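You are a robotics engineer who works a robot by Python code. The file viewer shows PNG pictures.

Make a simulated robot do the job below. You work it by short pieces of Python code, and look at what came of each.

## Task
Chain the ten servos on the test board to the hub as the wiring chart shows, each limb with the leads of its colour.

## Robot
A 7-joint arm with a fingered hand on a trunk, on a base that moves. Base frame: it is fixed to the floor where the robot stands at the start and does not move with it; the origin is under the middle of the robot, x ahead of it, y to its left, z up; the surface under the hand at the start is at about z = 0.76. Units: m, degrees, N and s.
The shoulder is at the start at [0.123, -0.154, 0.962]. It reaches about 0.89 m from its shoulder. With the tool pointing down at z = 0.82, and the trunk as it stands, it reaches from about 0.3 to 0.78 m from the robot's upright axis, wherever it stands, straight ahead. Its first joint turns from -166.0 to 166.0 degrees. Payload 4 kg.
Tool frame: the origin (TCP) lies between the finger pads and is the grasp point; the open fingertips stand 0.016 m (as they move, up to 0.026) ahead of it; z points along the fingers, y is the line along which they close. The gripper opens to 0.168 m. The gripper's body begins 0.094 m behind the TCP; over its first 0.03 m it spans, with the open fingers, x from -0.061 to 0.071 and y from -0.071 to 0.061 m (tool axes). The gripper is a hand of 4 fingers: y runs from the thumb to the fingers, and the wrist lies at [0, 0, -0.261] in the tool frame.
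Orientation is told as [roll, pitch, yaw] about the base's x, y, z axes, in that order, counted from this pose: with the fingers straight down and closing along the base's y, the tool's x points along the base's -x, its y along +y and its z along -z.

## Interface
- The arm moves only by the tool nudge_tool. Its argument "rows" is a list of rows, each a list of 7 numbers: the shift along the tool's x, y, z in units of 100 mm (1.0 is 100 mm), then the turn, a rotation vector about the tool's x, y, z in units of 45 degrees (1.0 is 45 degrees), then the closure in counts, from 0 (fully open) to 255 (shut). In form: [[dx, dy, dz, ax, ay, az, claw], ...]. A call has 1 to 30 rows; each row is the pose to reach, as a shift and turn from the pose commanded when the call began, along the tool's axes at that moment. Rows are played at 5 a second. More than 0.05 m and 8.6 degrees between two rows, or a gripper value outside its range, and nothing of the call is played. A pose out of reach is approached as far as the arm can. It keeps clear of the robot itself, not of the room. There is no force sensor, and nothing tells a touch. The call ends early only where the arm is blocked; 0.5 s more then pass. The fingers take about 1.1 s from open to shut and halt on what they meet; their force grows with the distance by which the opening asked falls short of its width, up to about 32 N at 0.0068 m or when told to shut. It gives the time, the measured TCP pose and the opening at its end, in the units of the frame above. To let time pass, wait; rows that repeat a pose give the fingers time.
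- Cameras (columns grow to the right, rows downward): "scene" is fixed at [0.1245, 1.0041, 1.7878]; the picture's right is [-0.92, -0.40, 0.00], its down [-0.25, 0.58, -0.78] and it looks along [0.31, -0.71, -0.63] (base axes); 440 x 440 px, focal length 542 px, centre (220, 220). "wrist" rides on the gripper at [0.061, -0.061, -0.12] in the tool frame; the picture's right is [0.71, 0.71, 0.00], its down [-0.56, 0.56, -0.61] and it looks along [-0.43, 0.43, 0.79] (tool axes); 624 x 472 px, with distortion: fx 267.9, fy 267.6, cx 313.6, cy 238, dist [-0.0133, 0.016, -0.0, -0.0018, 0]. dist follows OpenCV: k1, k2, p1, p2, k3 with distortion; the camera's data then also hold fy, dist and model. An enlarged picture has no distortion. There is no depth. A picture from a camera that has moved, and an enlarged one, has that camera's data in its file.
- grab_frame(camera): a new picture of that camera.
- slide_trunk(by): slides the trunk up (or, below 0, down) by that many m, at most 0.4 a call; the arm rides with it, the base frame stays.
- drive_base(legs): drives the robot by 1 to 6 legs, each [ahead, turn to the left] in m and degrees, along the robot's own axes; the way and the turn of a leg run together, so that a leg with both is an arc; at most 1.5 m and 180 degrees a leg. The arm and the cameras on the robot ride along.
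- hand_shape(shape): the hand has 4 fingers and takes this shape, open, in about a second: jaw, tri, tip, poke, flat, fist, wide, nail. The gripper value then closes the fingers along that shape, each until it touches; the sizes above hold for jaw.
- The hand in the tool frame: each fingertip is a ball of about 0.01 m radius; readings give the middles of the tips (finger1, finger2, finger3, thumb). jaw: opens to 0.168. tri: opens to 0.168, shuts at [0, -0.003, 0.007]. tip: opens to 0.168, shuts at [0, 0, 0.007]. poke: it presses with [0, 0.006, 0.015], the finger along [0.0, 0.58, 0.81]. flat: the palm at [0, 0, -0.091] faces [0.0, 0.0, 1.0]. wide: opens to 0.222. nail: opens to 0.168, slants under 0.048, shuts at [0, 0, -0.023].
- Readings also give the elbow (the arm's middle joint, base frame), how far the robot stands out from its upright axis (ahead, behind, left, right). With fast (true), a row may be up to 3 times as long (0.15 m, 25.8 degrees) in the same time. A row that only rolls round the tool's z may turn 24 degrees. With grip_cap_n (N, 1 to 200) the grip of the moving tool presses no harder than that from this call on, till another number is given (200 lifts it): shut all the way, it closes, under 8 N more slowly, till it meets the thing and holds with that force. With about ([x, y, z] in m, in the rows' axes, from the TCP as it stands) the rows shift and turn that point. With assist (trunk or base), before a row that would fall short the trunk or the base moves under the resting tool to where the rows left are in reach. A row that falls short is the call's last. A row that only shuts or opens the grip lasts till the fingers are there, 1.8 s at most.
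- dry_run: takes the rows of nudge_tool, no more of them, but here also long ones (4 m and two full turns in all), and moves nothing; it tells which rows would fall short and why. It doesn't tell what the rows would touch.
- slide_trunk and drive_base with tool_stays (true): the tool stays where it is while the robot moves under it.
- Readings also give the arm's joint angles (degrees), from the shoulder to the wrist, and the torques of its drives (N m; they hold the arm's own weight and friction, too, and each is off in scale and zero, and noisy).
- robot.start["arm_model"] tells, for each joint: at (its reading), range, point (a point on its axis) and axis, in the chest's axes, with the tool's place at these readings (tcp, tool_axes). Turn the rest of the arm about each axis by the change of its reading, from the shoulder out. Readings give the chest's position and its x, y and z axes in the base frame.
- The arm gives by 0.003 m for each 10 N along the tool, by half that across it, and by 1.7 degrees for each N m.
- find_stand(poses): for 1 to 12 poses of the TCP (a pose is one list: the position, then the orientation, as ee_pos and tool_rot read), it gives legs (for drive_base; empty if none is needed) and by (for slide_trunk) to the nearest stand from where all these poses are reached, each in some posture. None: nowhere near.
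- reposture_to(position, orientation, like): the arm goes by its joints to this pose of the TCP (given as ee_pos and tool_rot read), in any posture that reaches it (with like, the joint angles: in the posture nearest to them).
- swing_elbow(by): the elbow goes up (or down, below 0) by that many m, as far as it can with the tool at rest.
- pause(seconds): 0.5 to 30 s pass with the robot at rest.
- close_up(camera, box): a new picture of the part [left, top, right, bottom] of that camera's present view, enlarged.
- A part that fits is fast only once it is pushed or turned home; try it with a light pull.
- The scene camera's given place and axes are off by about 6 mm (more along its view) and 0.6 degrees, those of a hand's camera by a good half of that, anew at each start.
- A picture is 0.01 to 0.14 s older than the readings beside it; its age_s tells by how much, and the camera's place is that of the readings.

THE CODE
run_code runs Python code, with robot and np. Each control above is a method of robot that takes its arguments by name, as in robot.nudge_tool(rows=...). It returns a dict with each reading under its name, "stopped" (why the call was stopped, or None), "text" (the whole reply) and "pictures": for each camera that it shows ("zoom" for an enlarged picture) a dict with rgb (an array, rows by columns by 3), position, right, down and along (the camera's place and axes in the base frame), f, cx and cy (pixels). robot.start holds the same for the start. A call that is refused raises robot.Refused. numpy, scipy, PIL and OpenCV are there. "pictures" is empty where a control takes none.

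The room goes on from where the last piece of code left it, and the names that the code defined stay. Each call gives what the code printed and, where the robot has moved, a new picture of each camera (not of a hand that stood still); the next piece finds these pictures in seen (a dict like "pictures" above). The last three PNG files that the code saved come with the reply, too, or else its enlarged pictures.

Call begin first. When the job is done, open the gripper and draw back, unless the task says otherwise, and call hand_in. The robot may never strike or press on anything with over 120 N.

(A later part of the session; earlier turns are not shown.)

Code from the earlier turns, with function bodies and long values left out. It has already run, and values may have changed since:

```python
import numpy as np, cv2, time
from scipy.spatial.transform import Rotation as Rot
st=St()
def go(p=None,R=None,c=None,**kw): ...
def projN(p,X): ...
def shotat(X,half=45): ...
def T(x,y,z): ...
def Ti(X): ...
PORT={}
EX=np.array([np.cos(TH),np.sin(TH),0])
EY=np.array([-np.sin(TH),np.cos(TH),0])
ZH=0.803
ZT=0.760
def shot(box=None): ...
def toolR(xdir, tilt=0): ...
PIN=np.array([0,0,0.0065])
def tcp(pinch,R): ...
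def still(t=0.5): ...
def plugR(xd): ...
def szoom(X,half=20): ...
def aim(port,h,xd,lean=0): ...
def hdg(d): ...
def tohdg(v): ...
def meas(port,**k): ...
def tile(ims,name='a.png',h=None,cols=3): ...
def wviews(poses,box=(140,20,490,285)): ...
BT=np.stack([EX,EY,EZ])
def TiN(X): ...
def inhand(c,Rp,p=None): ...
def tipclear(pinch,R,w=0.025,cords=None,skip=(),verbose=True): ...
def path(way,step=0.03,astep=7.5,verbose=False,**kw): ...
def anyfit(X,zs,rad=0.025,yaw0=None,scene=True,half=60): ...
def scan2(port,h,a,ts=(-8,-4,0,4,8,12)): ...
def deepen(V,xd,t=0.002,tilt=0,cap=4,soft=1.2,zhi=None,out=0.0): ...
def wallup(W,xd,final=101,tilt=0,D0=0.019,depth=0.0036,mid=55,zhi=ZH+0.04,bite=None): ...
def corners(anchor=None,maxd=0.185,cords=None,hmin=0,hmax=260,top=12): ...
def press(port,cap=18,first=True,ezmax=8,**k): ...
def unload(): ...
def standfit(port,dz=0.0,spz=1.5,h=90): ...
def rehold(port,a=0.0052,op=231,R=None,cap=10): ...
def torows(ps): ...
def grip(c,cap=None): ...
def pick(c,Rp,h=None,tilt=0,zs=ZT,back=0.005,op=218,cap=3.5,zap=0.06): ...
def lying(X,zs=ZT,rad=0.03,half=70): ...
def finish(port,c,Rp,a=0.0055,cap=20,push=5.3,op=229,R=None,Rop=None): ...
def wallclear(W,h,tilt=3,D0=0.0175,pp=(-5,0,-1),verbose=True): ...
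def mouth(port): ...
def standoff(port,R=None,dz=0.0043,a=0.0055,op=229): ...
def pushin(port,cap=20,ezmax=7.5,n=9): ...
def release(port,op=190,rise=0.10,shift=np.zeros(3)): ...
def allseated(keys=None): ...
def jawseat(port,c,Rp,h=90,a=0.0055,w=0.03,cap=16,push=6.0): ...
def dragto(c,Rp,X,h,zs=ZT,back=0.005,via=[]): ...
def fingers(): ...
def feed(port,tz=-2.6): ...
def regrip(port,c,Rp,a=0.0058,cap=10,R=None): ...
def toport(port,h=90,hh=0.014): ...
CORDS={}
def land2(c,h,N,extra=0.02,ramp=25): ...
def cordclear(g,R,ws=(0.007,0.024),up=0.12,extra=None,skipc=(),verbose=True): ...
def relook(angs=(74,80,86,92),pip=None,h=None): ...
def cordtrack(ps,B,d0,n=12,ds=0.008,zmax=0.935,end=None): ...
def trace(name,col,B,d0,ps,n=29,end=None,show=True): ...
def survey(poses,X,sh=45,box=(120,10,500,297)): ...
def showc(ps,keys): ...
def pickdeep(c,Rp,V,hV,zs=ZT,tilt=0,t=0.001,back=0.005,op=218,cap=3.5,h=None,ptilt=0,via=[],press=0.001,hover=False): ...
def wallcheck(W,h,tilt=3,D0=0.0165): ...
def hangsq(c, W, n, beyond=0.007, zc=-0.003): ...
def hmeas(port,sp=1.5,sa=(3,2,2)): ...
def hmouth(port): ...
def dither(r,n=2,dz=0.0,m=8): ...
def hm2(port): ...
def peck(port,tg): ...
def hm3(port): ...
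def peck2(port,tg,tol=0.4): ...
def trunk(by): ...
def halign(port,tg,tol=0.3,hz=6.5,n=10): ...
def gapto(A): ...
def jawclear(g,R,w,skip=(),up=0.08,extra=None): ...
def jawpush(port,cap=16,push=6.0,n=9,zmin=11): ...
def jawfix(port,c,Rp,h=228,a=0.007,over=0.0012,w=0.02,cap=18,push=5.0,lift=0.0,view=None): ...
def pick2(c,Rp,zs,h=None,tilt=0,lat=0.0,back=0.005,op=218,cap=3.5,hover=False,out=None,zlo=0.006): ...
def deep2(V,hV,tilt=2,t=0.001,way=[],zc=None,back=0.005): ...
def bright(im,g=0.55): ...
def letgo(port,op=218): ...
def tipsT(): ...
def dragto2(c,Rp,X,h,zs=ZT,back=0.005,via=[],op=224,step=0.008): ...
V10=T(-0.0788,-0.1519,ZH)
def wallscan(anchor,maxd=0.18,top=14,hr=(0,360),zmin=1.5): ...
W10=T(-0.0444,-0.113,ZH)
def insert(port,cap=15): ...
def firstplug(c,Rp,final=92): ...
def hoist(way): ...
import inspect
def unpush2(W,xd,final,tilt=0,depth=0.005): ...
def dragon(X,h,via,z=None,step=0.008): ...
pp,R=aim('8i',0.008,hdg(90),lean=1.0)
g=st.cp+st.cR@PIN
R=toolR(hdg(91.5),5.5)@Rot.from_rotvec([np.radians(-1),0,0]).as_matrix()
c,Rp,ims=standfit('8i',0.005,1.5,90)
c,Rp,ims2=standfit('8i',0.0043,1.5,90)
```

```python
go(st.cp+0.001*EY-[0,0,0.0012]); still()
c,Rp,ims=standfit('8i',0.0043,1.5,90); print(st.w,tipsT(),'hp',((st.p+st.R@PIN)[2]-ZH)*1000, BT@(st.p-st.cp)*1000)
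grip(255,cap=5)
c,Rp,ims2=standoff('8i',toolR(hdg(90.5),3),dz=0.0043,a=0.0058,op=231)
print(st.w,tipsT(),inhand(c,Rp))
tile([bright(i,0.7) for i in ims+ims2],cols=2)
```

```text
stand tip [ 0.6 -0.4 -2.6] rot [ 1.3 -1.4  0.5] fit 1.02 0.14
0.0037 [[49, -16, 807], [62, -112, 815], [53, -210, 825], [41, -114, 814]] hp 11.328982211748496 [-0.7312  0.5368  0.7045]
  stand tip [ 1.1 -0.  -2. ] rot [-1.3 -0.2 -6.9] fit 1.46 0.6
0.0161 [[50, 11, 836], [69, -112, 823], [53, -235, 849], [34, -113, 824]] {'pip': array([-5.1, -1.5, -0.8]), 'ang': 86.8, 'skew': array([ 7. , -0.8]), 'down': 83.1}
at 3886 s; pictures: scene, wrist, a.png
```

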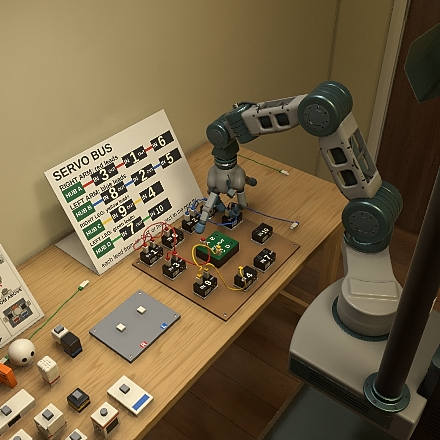

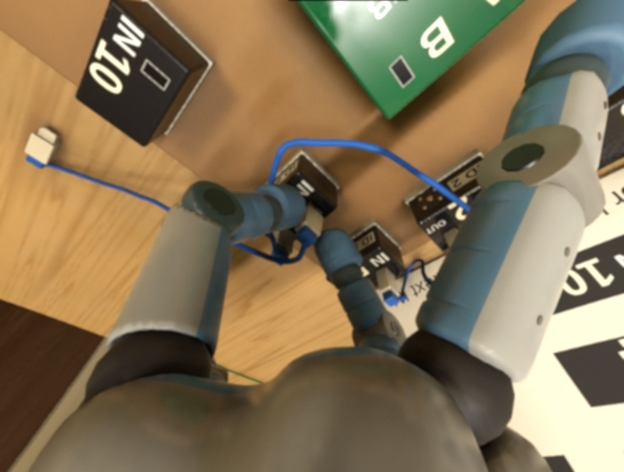

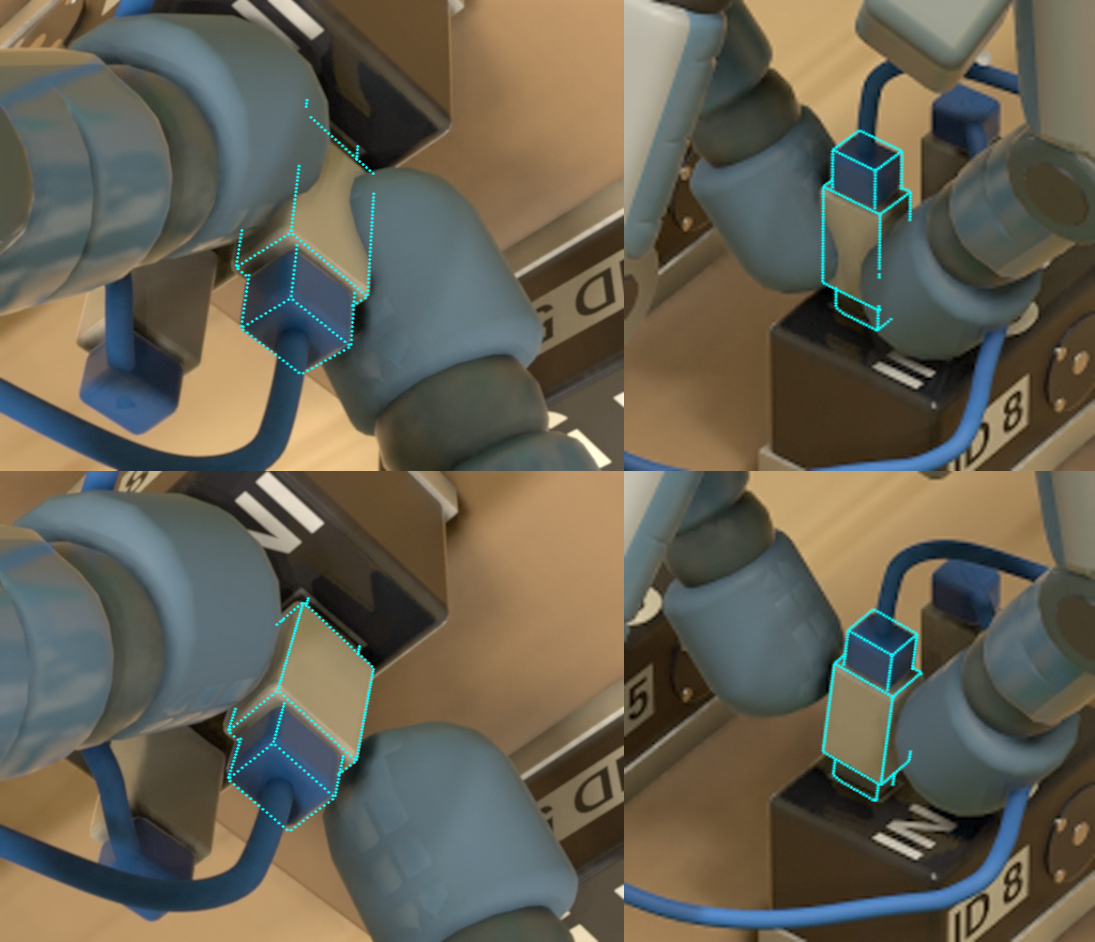

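```python
c0=PORT['8i']+[0,0,0.0148]; R0=plugR(hdg(90))
regrip('8i',c0,R0,a=0.0062,cap=8)
c,Rp,ims=standfit('8i',0.0046,1.5,90); print(inhand(c,Rp),tipsT()); 
tile([bright(i,0.7) for i in ims],cols=2)
```

```text
regrip w 0.0093 {'pip': array([-6.5, -0.4,  1.9]), 'ang': 87.1, 'skew': array([0.1, 0.5]), 'down': 90.0}
  stand tip [ 0.8  0.2 -1.9] rot [ 1.2 -0.8 -1.3] fit 1.19 0.41
{'pip': array([-6.2, -0.1,  2. ]), 'ang': 86.4, 'skew': array([1.4, 1.7]), 'down': 88.5} [[51, -5, 825], [66, -110, 825], [53, -213, 834], [39, -110, 824]]
at 3889 s; pictures: scene, wrist, a.png
```

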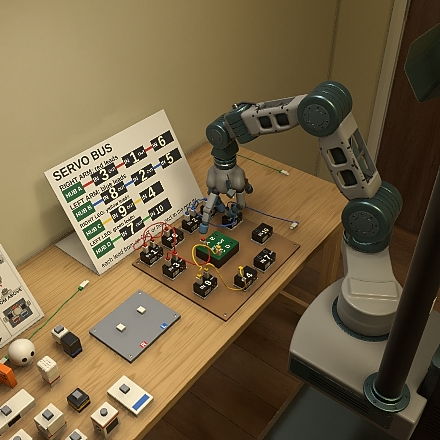

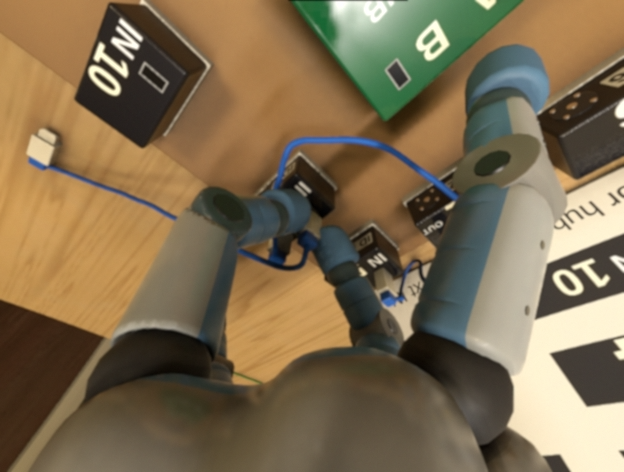

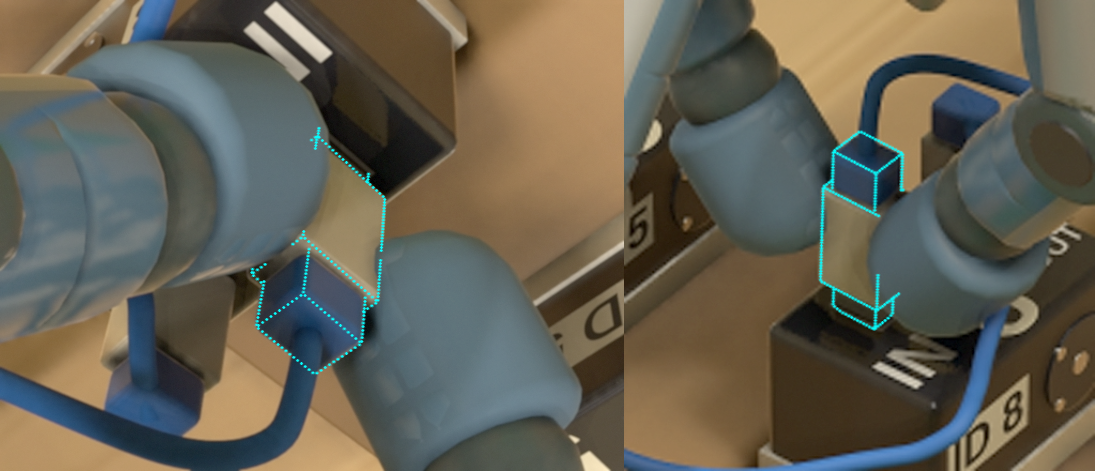

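```python
st.dz=0.005
c,Rp,ims=pushin('8i',cap=16); print(inhand(c,Rp),tipsT())
tile([bright(i,0.7) for i in ims],cols=2)
```

```text
ez -0.3 hp 18.9 tip [ 0.4  0.2 -2. ] lean [-0.6  1.2] yaw -1.0 w 0.0095
  ez 0.3 hp 17.7 tip [ 0.7  0.3 -1.9] lean [-0.2  0.3] yaw -0.7 w 0.0098
  ez 0.7 hp 16.3 tip [ 0.5  0.2 -2.2] lean [-0.1 -1. ] yaw -2.6 w 0.0099
  ez 3.4 hp 17.2 tip [ 0.2  0.3 -3. ] lean [ 1.2 -0.6] yaw -0.9 w 0.0102
  ez 1.0 hp 13.0 tip [ 0.1  0.5 -5.9] lean [ 1.1 -1.5] yaw -0.2 w 0.0103
  ez 1.5 hp 11.7 tip [ 0.3 -0.3 -7.4] lean [ 0.9 -0.1] yaw -0.7 w 0.0106
  ez 3.0 hp 11.4 tip [ 0.2 -0.2 -7.3] lean [ 0.7 -0.4] yaw -0.4 w 0.011
  ez 5.9 hp 12.5 tip [ 0.5  0.3 -6.9] lean [ 1.  -1.2] yaw -1.0 w 0.0111
{'pip': array([-2.5,  0.5,  1.9]), 'ang': 88.2, 'skew': array([0.8, 1.6]), 'down': 88.4} [[50, -12, 813], [65, -109, 815], [51, -206, 822], [39, -109, 816]]
at 3898 s; pictures: scene, wrist, a.png
```

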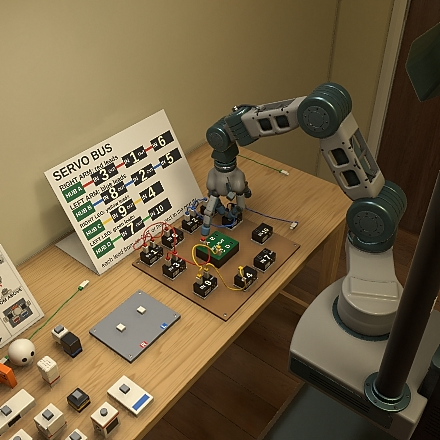

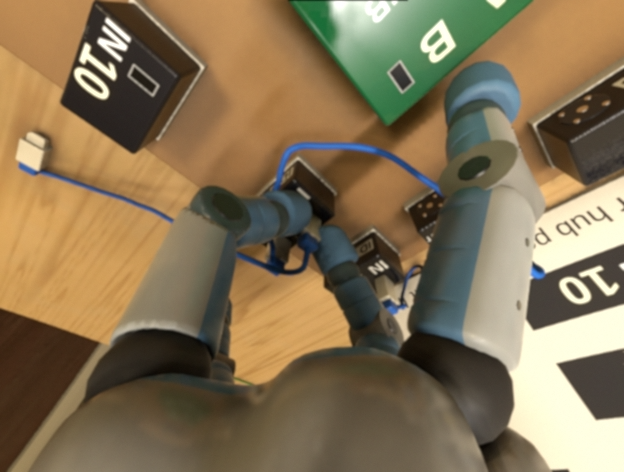

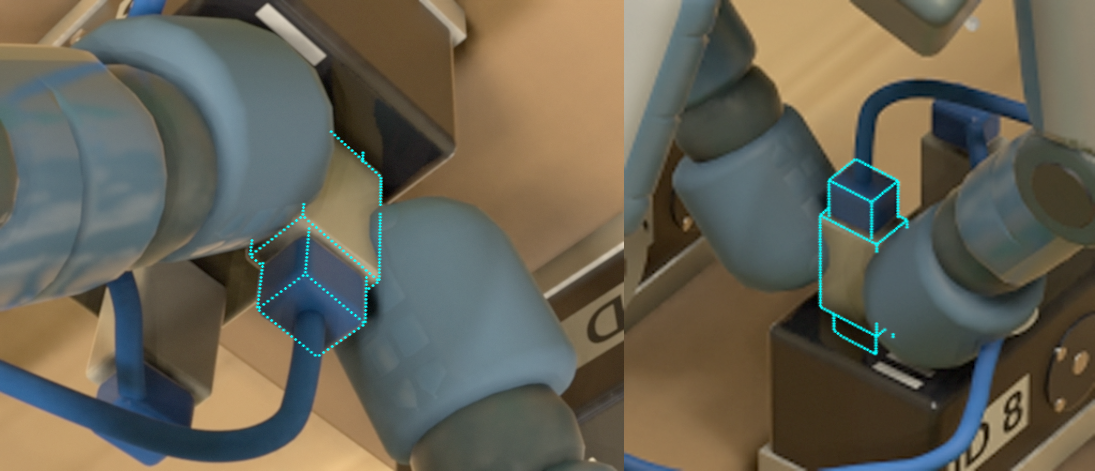

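```python
unload(); grip(255,cap=5)
c,Rp,ims=standoff('8i',toolR(hdg(90),3),dz=0.0,a=0.0075,op=228)
print(st.w,inhand(c,Rp))
regrip('8i',c,Rp,a=0.0072,cap=10)
c,Rp,ims2=pushin('8i',cap=22); print(inhand(c,Rp))
letgo('8i',op=222)
c,Rp,ims=standfit('8i',0.0,1.5,90)
tile([bright(i,0.7) for i in ims]+[shot()['rgb'],szoom(T(0.03,-0.13,0.82),35)['rgb']],cols=2)
```

```text
stand tip [ 0.6  0.1 -7.1] rot [-1.9  0.2 -0.8] fit 1.33 0.57
0.018 {'pip': array([-7.5, -0. ,  1.1]), 'ang': 87.1, 'skew': array([ 0.9, -1.8]), 'down': 89.2}
  regrip w 0.0093 {'pip': array([-7.2, -0.8,  0.6]), 'ang': 87.1, 'skew': array([ 0.8, -1.8]), 'down': 89.2}
  ez 0.2 hp 15.6 tip [ 0.5  0.1 -7.2] lean [0.4 0. ] yaw -2.5 w 0.0097
  ez 1.3 hp 14.9 tip [ 0.5  0.  -7.3] lean [0.  0.1] yaw -2.4 w 0.0102
  ez 2.7 hp 14.5 tip [ 0.5  0.1 -7.2] lean [-0.  -0.1] yaw -2.4 w 0.0101
  ez 3.8 hp 13.8 tip [ 0.5 -0.  -7.4] lean [ 0.1 -0.3] yaw -2.4 w 0.0106
  ez 5.3 hp 13.5 tip [ 0.5  0.1 -7.3] lean [-0.  -0.4] yaw -3.0 w 0.0108
{'pip': array([-3.8,  1.4,  0.6]), 'ang': 87.3, 'skew': array([-0.3,  3. ]), 'down': 89.6}
  stand tip [ 0.2 -0.4 -3.4] rot [-2.5  6.1 -4.8] fit 1.1 0.71
at 3916 s; pictures: scene, wrist, a.png
```

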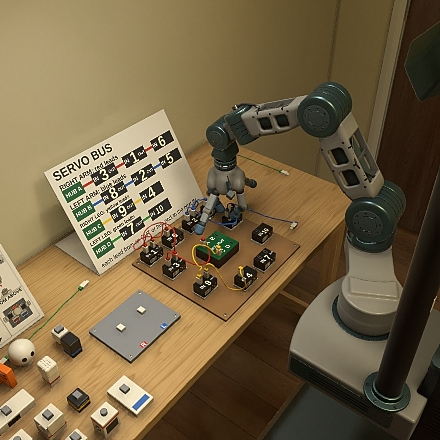

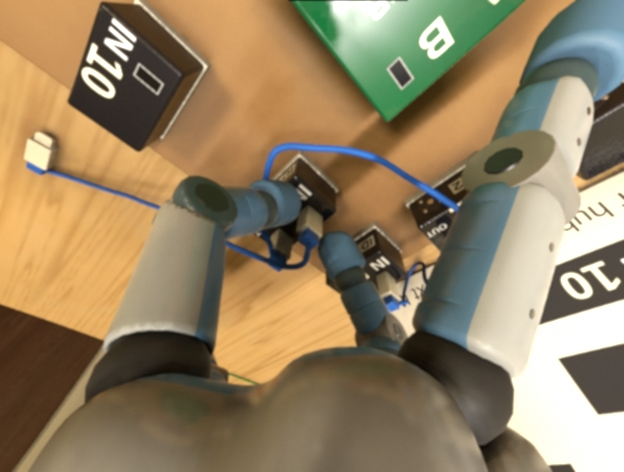

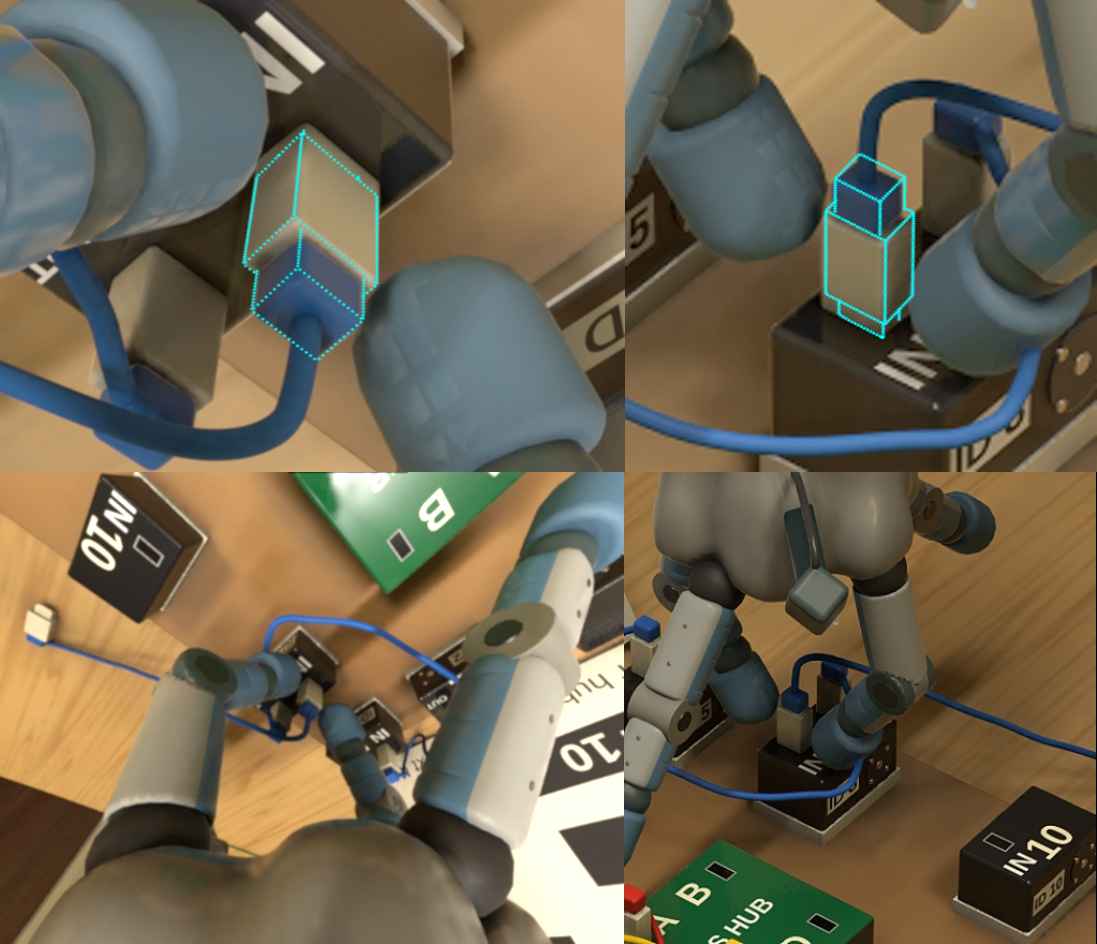

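```python
path([(st.cp+[0,0,0.012],None,222,0.004)]); still()
c,Rp,ims=standfit('8i',0.0,1.0,90)
path([(st.cp+[0,0,0.02],None,222,0.006)]); still()
c,Rp,ims2=standfit('8i',0.0,1.0,90)
tile([bright(i,0.7) for i in ims+ims2]+[shot()['rgb'],szoom(T(0.03,-0.13,0.82),35)['rgb']],cols=2)
```

```text
stand tip [ 0.4  0.2 -6.9] rot [-1.7  0.9 -1.3] fit 1.24 0.63
  stand tip [-0.3  0.2 -6.7] rot [-1.3  0.7 -0.7] fit 1.25 0.54
at 3920 s; pictures: scene, wrist, a.png
```

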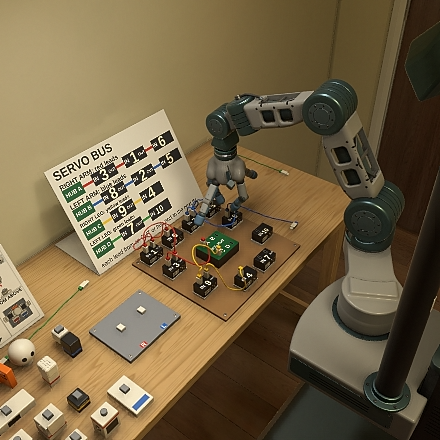

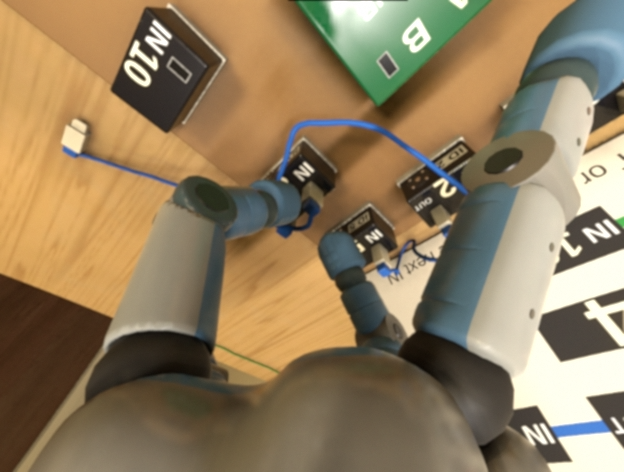

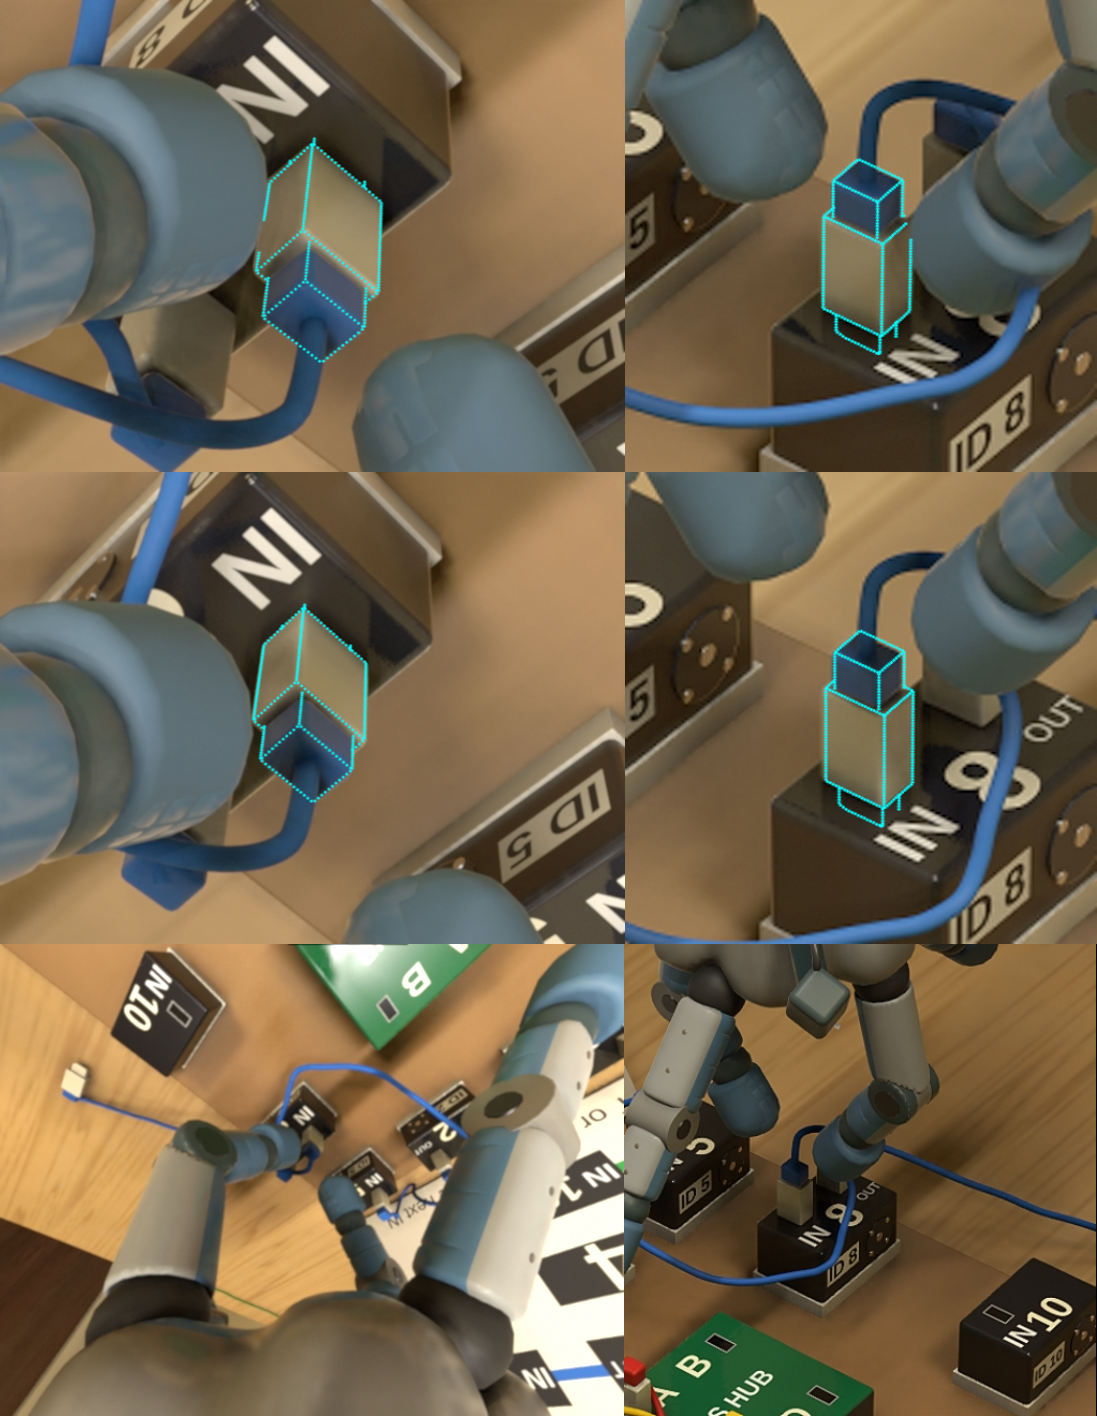

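```python
path([(st.cp+[0,0,0.06],None,218,0.015),(T(-0.08,-0.22,0.91),toolR(hdg(135)),218,0.02),(T(-0.085,-0.222,0.86),toolR(hdg(135)),218,0.015)]); still()
cs,Rs,ims=anyfit(T(-0.088,-0.222,0.764),ZT,rad=0.03)
tile(ims+[shot()['rgb'],szoom(T(0.0,-0.15,0.80),50)['rgb']],cols=2)
```

```text
plug [-0.0986 -0.232   0.7644] hdg 93.1 slope -1.2 width elev 0.2 normal elev 88.8
  fit 1.66 2.44 side False
at 3924 s; pictures: scene, wrist, a.png
```

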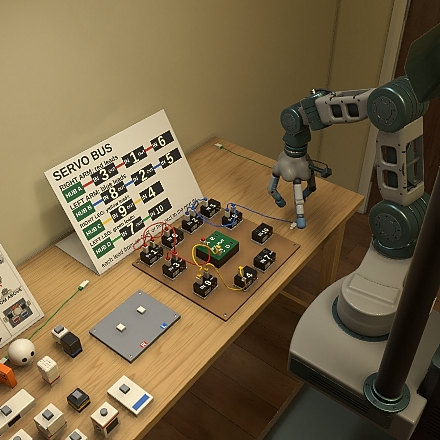

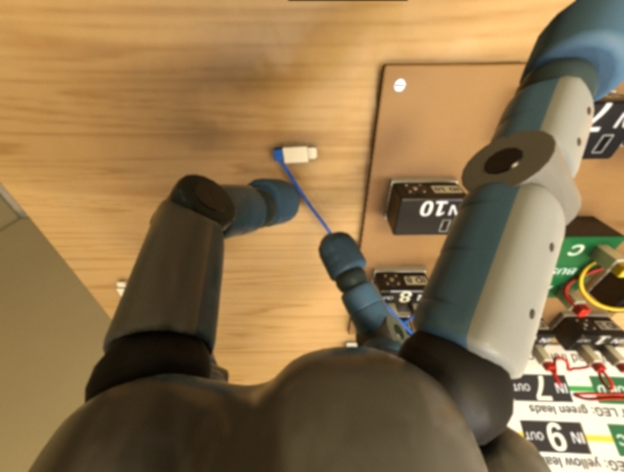

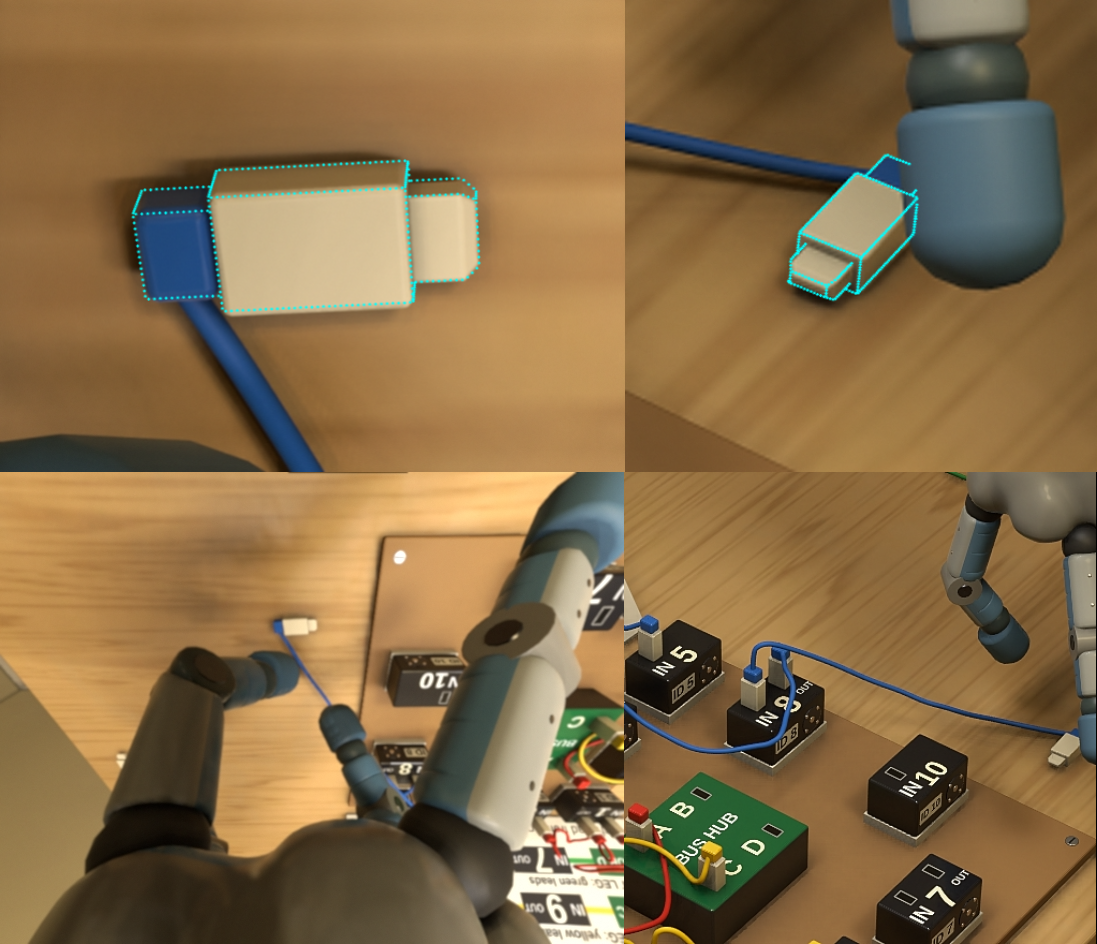

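```python
def pinchflat(c,Rp,zs,back=0.005,tilt=0,op=224,h=None,cap=3.5):
    R=toolR(Rp[:,0] if h is None else hdg(h),tilt); g=c-back*Rp[:,0]; g[2]=zs+0.0103
    go(np.r_[tcp(g,R)[:2],max(st.cp[2],0.86)],R,op,step=0.02,astep=7)
    path([(tcp(g+[0,0,0.03],R),R,op,0.012),(tcp(g+[0,0,0.005],R),R,op,0.004)]); still(); e=st.p-st.cp; assert np.abs(e).max()<0.004
    go(tcp(g,R)-0.6*e*[1,1,0]-[0,0,0.0005],step=0.0015); still(); e=BT@(st.p-tcp(g,R))*1000; go(st.cp+[0,0,0.0008])
    grip(255,cap=cap); still(0.5); print('pinch err',np.round(e,1),'w',st.w,np.round(st.tips[[1,3],1:]*1000,1).tolist())
    for i in range(4):
        if st.w<0.0115: break
        go(st.cp+[0,0,0.0006]); still(0.5); print('  w',st.w)
    return g,R
g,R=pinchflat(cs,Rs,ZT,back=-0.0065,tilt=-3,op=226)
tile([shotat(cs,40)['rgb'],szoom(cs,20)['rgb']])
```

```text
pinch err [0.3 0.8 0.9] w 0.0089 [[12.3, 6.4], [-14.4, 7.0]]
at 3933 s; pictures: scene, wrist, a.png
```

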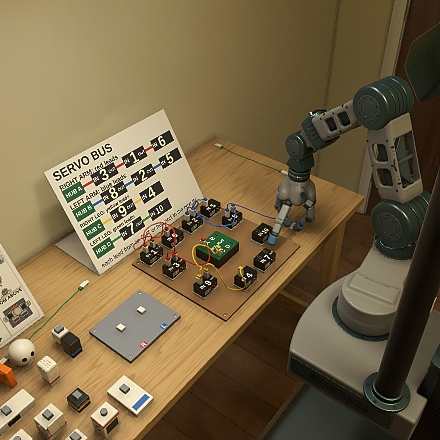

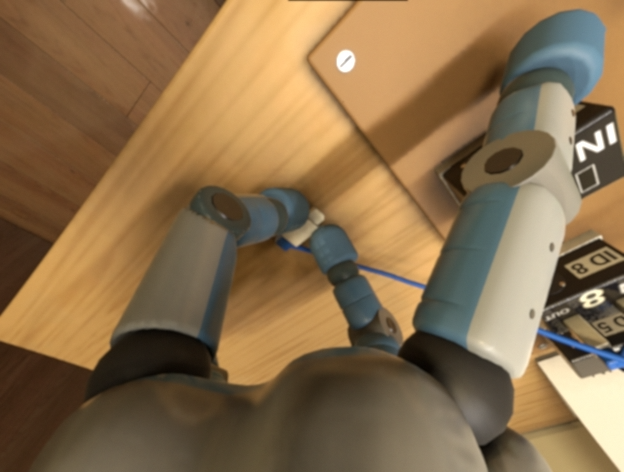

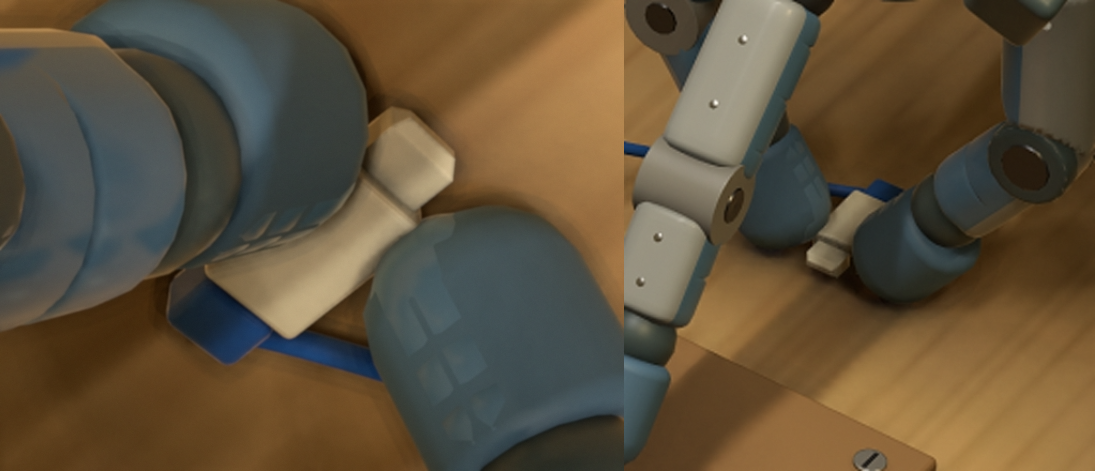

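```python
B0=cs-0.014*Rs[:,0]; way=[(st.cp+[0,0,0.002],None,255,0.002)]; z=(st.cp+st.cR@PIN)[2]+0.002
for i,h in enumerate(np.linspace(93,195,18)[1:]):
    Rr=toolR(hdg(h),-3*(1-min(1,i/10))); gg=B0+0.0205*hdg(h); gg[2]=z; way.append((tcp(gg,Rr),Rr,255))
path(way,astep=6); still(); print(st.w)
path([(st.cp-[0,0,0.0015],None,255,0.002),(None,None,230),(None,None,218),(None,None,218),(st.cp+[0,0,0.02],None,218,0.006),(st.cp+[0,0,0.08],None,218,0.02)]); still()
cs,Rs,ims=anyfit(B0+0.014*hdg(195),ZT,rad=0.03)
tile(ims+[shot()['rgb'],szoom(T(-0.02,-0.18,0.80),50)['rgb']],cols=2)
```

```text
0.0075
 plug [-0.1126 -0.2487  0.7641] hdg -153.4 slope 0.7 width elev -6.9 normal elev 83.1
  fit 1.35 2.23 side False
at 3943 s; pictures: scene, wrist, a.png
```

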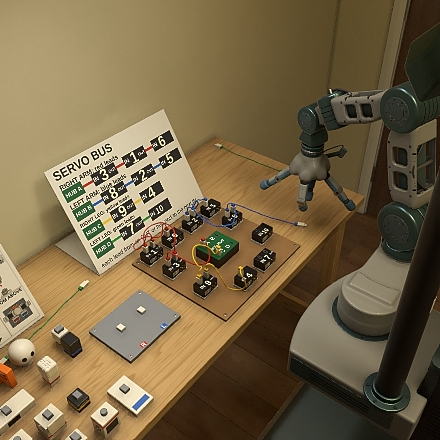

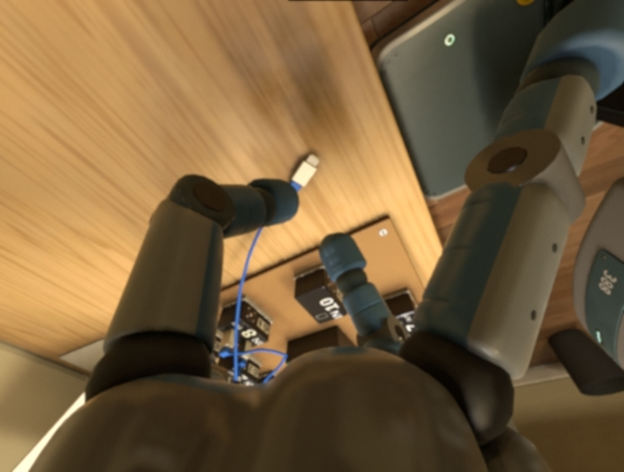

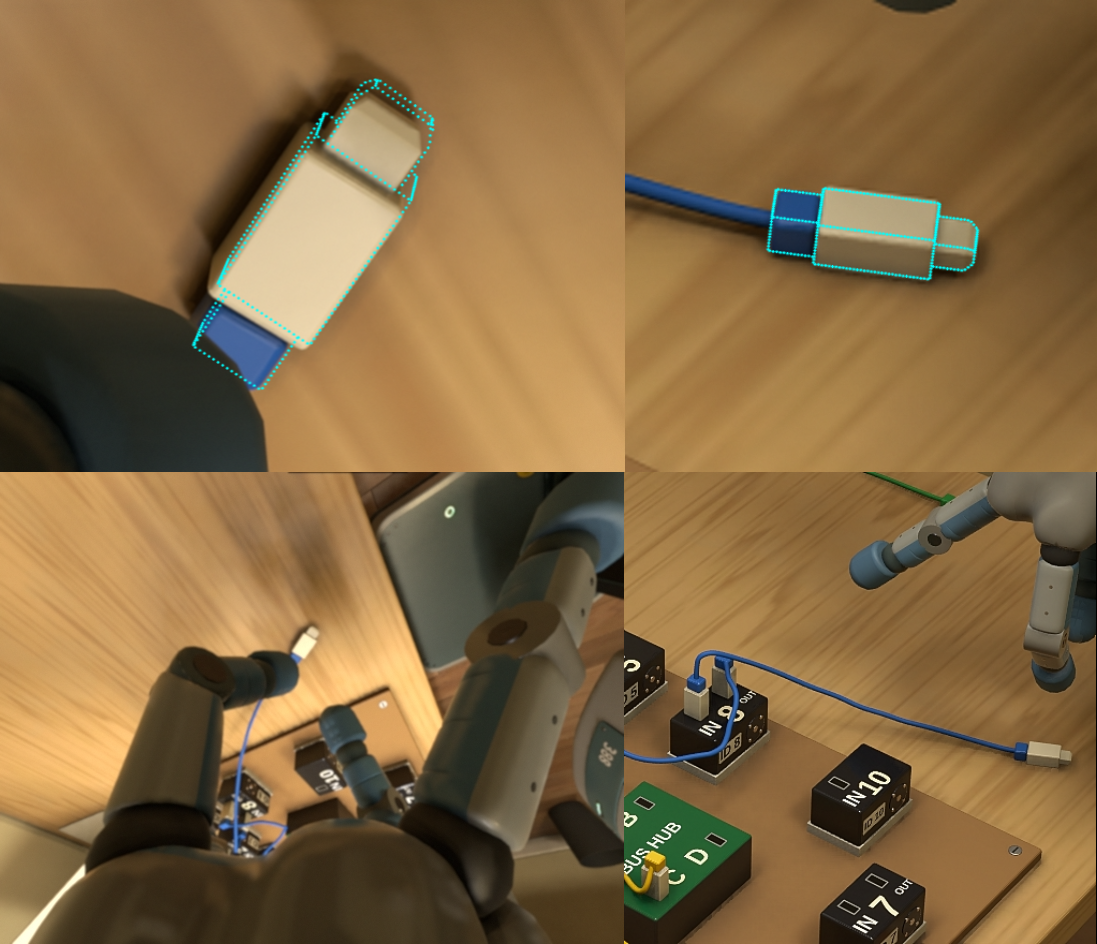

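```python
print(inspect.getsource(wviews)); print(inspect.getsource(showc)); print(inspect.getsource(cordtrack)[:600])
cs,Rs,ims=lying(cs,ZT)
ps=survey([(T(-0.03,-0.24,0.93),180),(T(-0.03,-0.12,0.95),200)],T(-0.02,-0.17,0.80),50)
```

```text
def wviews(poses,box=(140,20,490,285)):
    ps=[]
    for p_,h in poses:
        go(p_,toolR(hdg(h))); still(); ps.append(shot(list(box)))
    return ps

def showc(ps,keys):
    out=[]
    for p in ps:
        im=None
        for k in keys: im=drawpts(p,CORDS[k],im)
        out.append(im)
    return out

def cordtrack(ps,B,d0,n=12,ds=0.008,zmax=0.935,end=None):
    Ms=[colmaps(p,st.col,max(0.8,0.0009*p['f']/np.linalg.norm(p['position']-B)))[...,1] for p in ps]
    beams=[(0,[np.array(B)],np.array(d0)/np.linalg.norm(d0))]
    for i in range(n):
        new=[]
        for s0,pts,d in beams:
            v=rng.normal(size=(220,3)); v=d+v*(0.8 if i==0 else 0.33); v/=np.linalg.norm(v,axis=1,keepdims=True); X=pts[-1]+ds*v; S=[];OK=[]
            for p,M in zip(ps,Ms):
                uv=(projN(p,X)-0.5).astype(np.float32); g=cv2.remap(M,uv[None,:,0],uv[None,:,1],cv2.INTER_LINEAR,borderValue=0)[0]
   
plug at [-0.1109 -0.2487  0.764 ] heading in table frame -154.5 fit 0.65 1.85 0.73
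at 3947 s; pictures: scene, wrist, 5626_zoom.png, 5629_zoom.png, 5630_zoom.png
```

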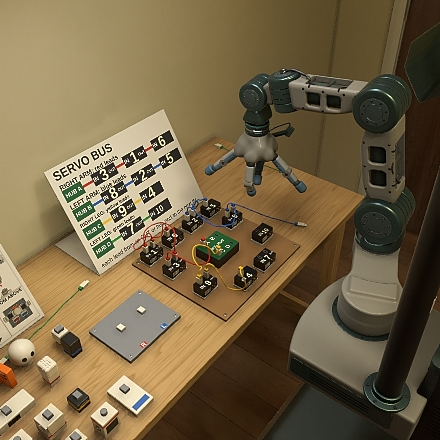

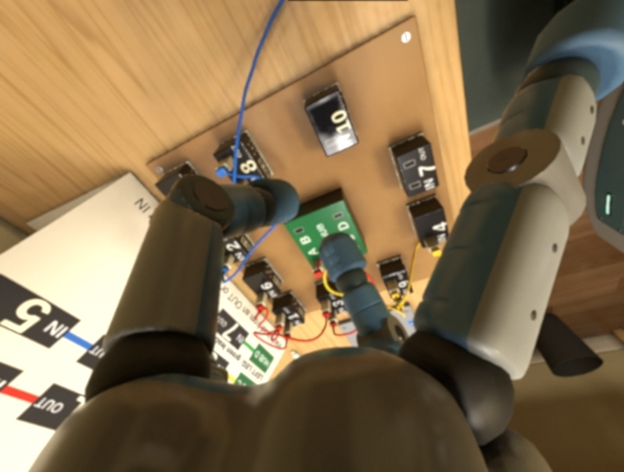

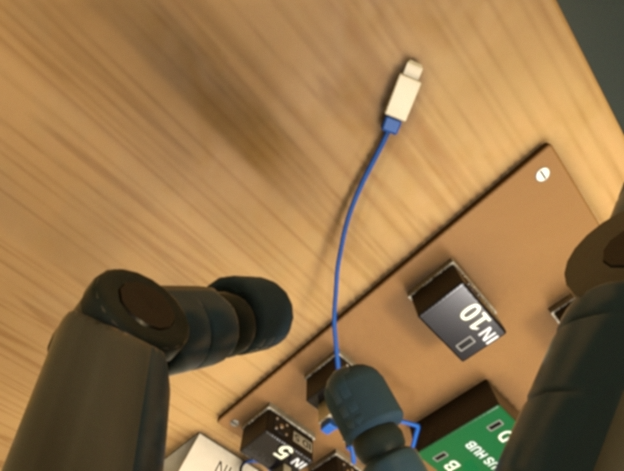

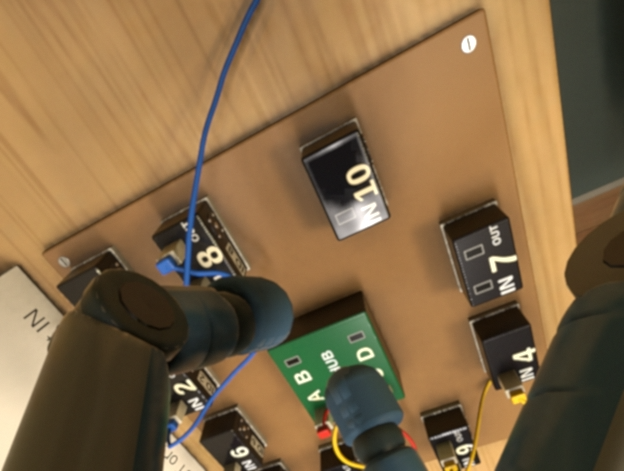

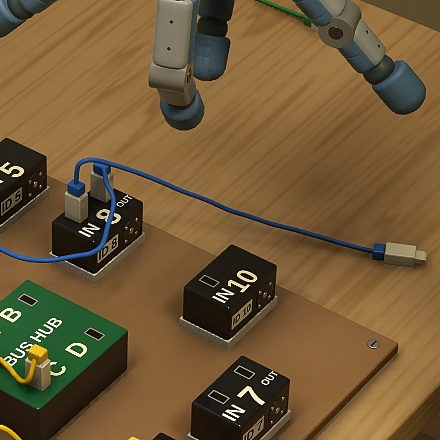

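```python
trace('B1','blue',cs-0.017*Rs[:,0],-Rs[:,0],ps,n=28,end=PORT['8i']+[0,0,0.027])
g=cs-0.005*Rs[:,0]; g[2]=ZT+0.0103
for h in (205,198,192): print(h); cordclear(g,toolR(hdg(h),2)); tipclear(g,toolR(hdg(h),2),0.007)
print(np.round(Ti(W10),4),np.round(Ti(V10),4))
tile(showc(ps,['B1']),cols=3)
```

```text
B1 -1.82 [[-96, -241, 764], [-106, -231, 777], [-100, -212, 788], [-83, -197, 797], [-63, -185, 803], [-42, -174, 809], [-22, -164, 816], [-1, -154, 823], [18, -144, 832], [39, -134, 838]]
205
  cords f1,f2,f3,th,palm {'B1': [89, -6, 26, 7, 77]}
 clear f1,f2,f3,th [[25.1, 0.1, 22.9, 0.1], [10.6, 0.1, 13.4, 0.1], [-1.7, 0.1, 5.0, 0.1]]
198
  cords f1,f2,f3,th,palm {'B1': [88, -8, 38, 8, 76]}
 clear f1,f2,f3,th [[29.3, 0.1, 22.9, 0.1], [14.1, 0.1, 13.4, 0.1], [-0.1, 0.1, 5.0, 0.1]]
192
  cords f1,f2,f3,th,palm {'B1': [87, -8, 47, 9, 76]}
 clear f1,f2,f3,th [[31.9, 0.1, 22.9, 0.1], [16.4, 0.1, 13.4, 0.1], [1.6, 0.1, 5.0, 0.1]]
[-0.0444 -0.113   0.803 ] [-0.0788 -0.1519  0.803 ]
at 3947 s; pictures: a.png
```

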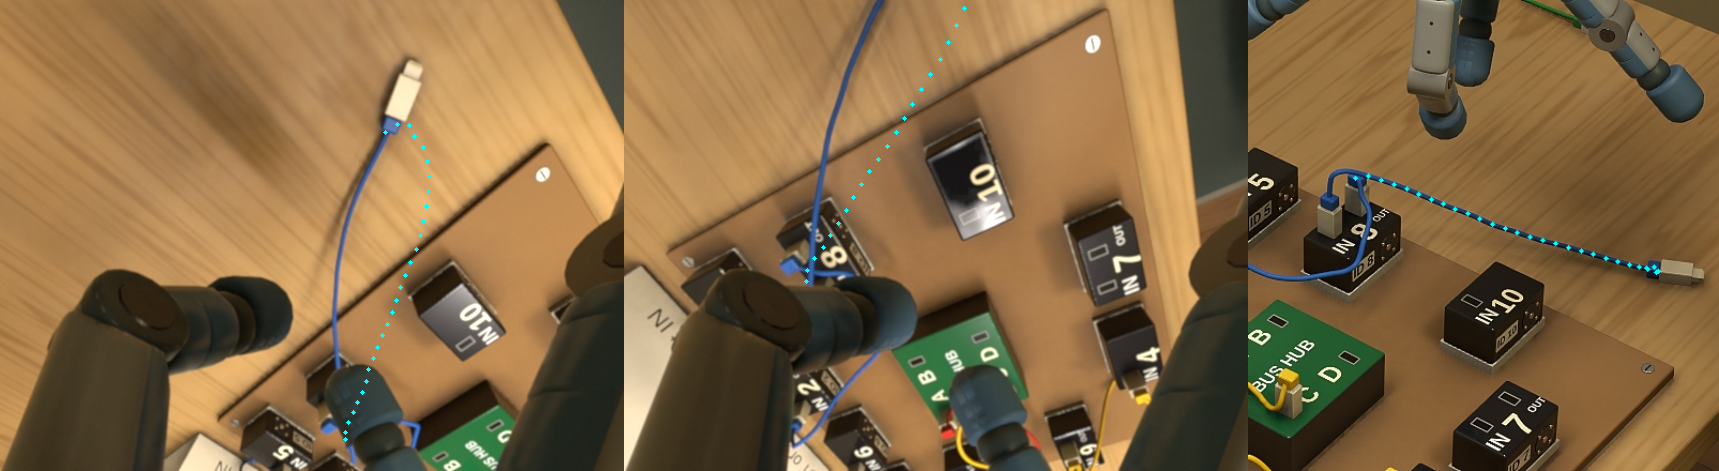

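```python
def rayof(p,uv):
    d=p['along']+p['right']*(uv[0]-p['cx'])/p['f']+p['down']*(uv[1]-p['cy'])/p['f']; return d/np.linalg.norm(d)
def tri2(p,uvs,q,poly,zr=(0.76,0.90)):
    poly=np.array(poly,float); D=np.concatenate([np.linspace(a,b,30) for a,b in zip(poly[:-1],poly[1:])]); out=[]
    for uv in uvs:
        d=rayof(p,uv); ts=np.linspace(0.03,0.6,1200); X=p['position']+ts[:,None]*d; X=X[(X[:,2]>zr[0])&(X[:,2]<zr[1])]
        e=np.linalg.norm(projN(q,X)[:,None]-D[None],axis=2).min(1); out.append(X[e.argmin()])
    return np.array(out)
pts=tri2(ps[0],[(388,133),(368,170),(350,210),(339,255),(335,300),(336,340),(339,365)],ps[2],[(372,251),(340,243),(300,233),(260,222),(230,211),(190,193),(150,178),(110,164),(90,160),(78,166),(75,180)])
pts=np.r_[pts,[T(0.045,-0.135,0.842),T(0.051,-0.116,0.843),PORT['8i']+[0,0,0.027]]]
print(np.round(TiN(pts)*1000)); CORDS['B1']=pts
for h in (205,198,192): print(h); cordclear(g,toolR(hdg(h),2)); tipclear(g,toolR(hdg(h),2),0.007)
tile(showc(ps,['B1']),cols=3)
```

```text
[[ -97. -240.  765.]
 [ -75. -233.  765.]
 [ -52. -224.  768.]
 [ -29. -209.  775.]
 [  -8. -192.  788.]
 [   7. -176.  804.]
 [  15. -165.  813.]
 [  45. -135.  842.]
 [  51. -116.  843.]
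 [  52. -112.  830.]]
205
  cords f1,f2,f3,th,palm {'B1': [97, 6, -8, 8, 97]}
 clear f1,f2,f3,th [[25.1, 0.1, 22.9, 0.1], [10.6, 0.1, 13.4, 0.1], [-1.7, 0.1, 5.0, 0.1]]
198
  cords f1,f2,f3,th,palm {'B1': [96, 5, 2, 9, 97]}
 clear f1,f2,f3,th [[29.3, 0.1, 22.9, 0.1], [14.1, 0.1, 13.4, 0.1], [-0.1, 0.1, 5.0, 0.1]]
192
  cords f1,f2,f3,th,palm {'B1': [96, 4, 12, 10, 97]}
 clear f1,f2,f3,th [[31.9, 0.1, 22.9, 0.1], [16.4, 0.1, 13.4, 0.1], [1.6, 0.1, 5.0, 0.1]]
at 3947 s; pictures: a.png
```

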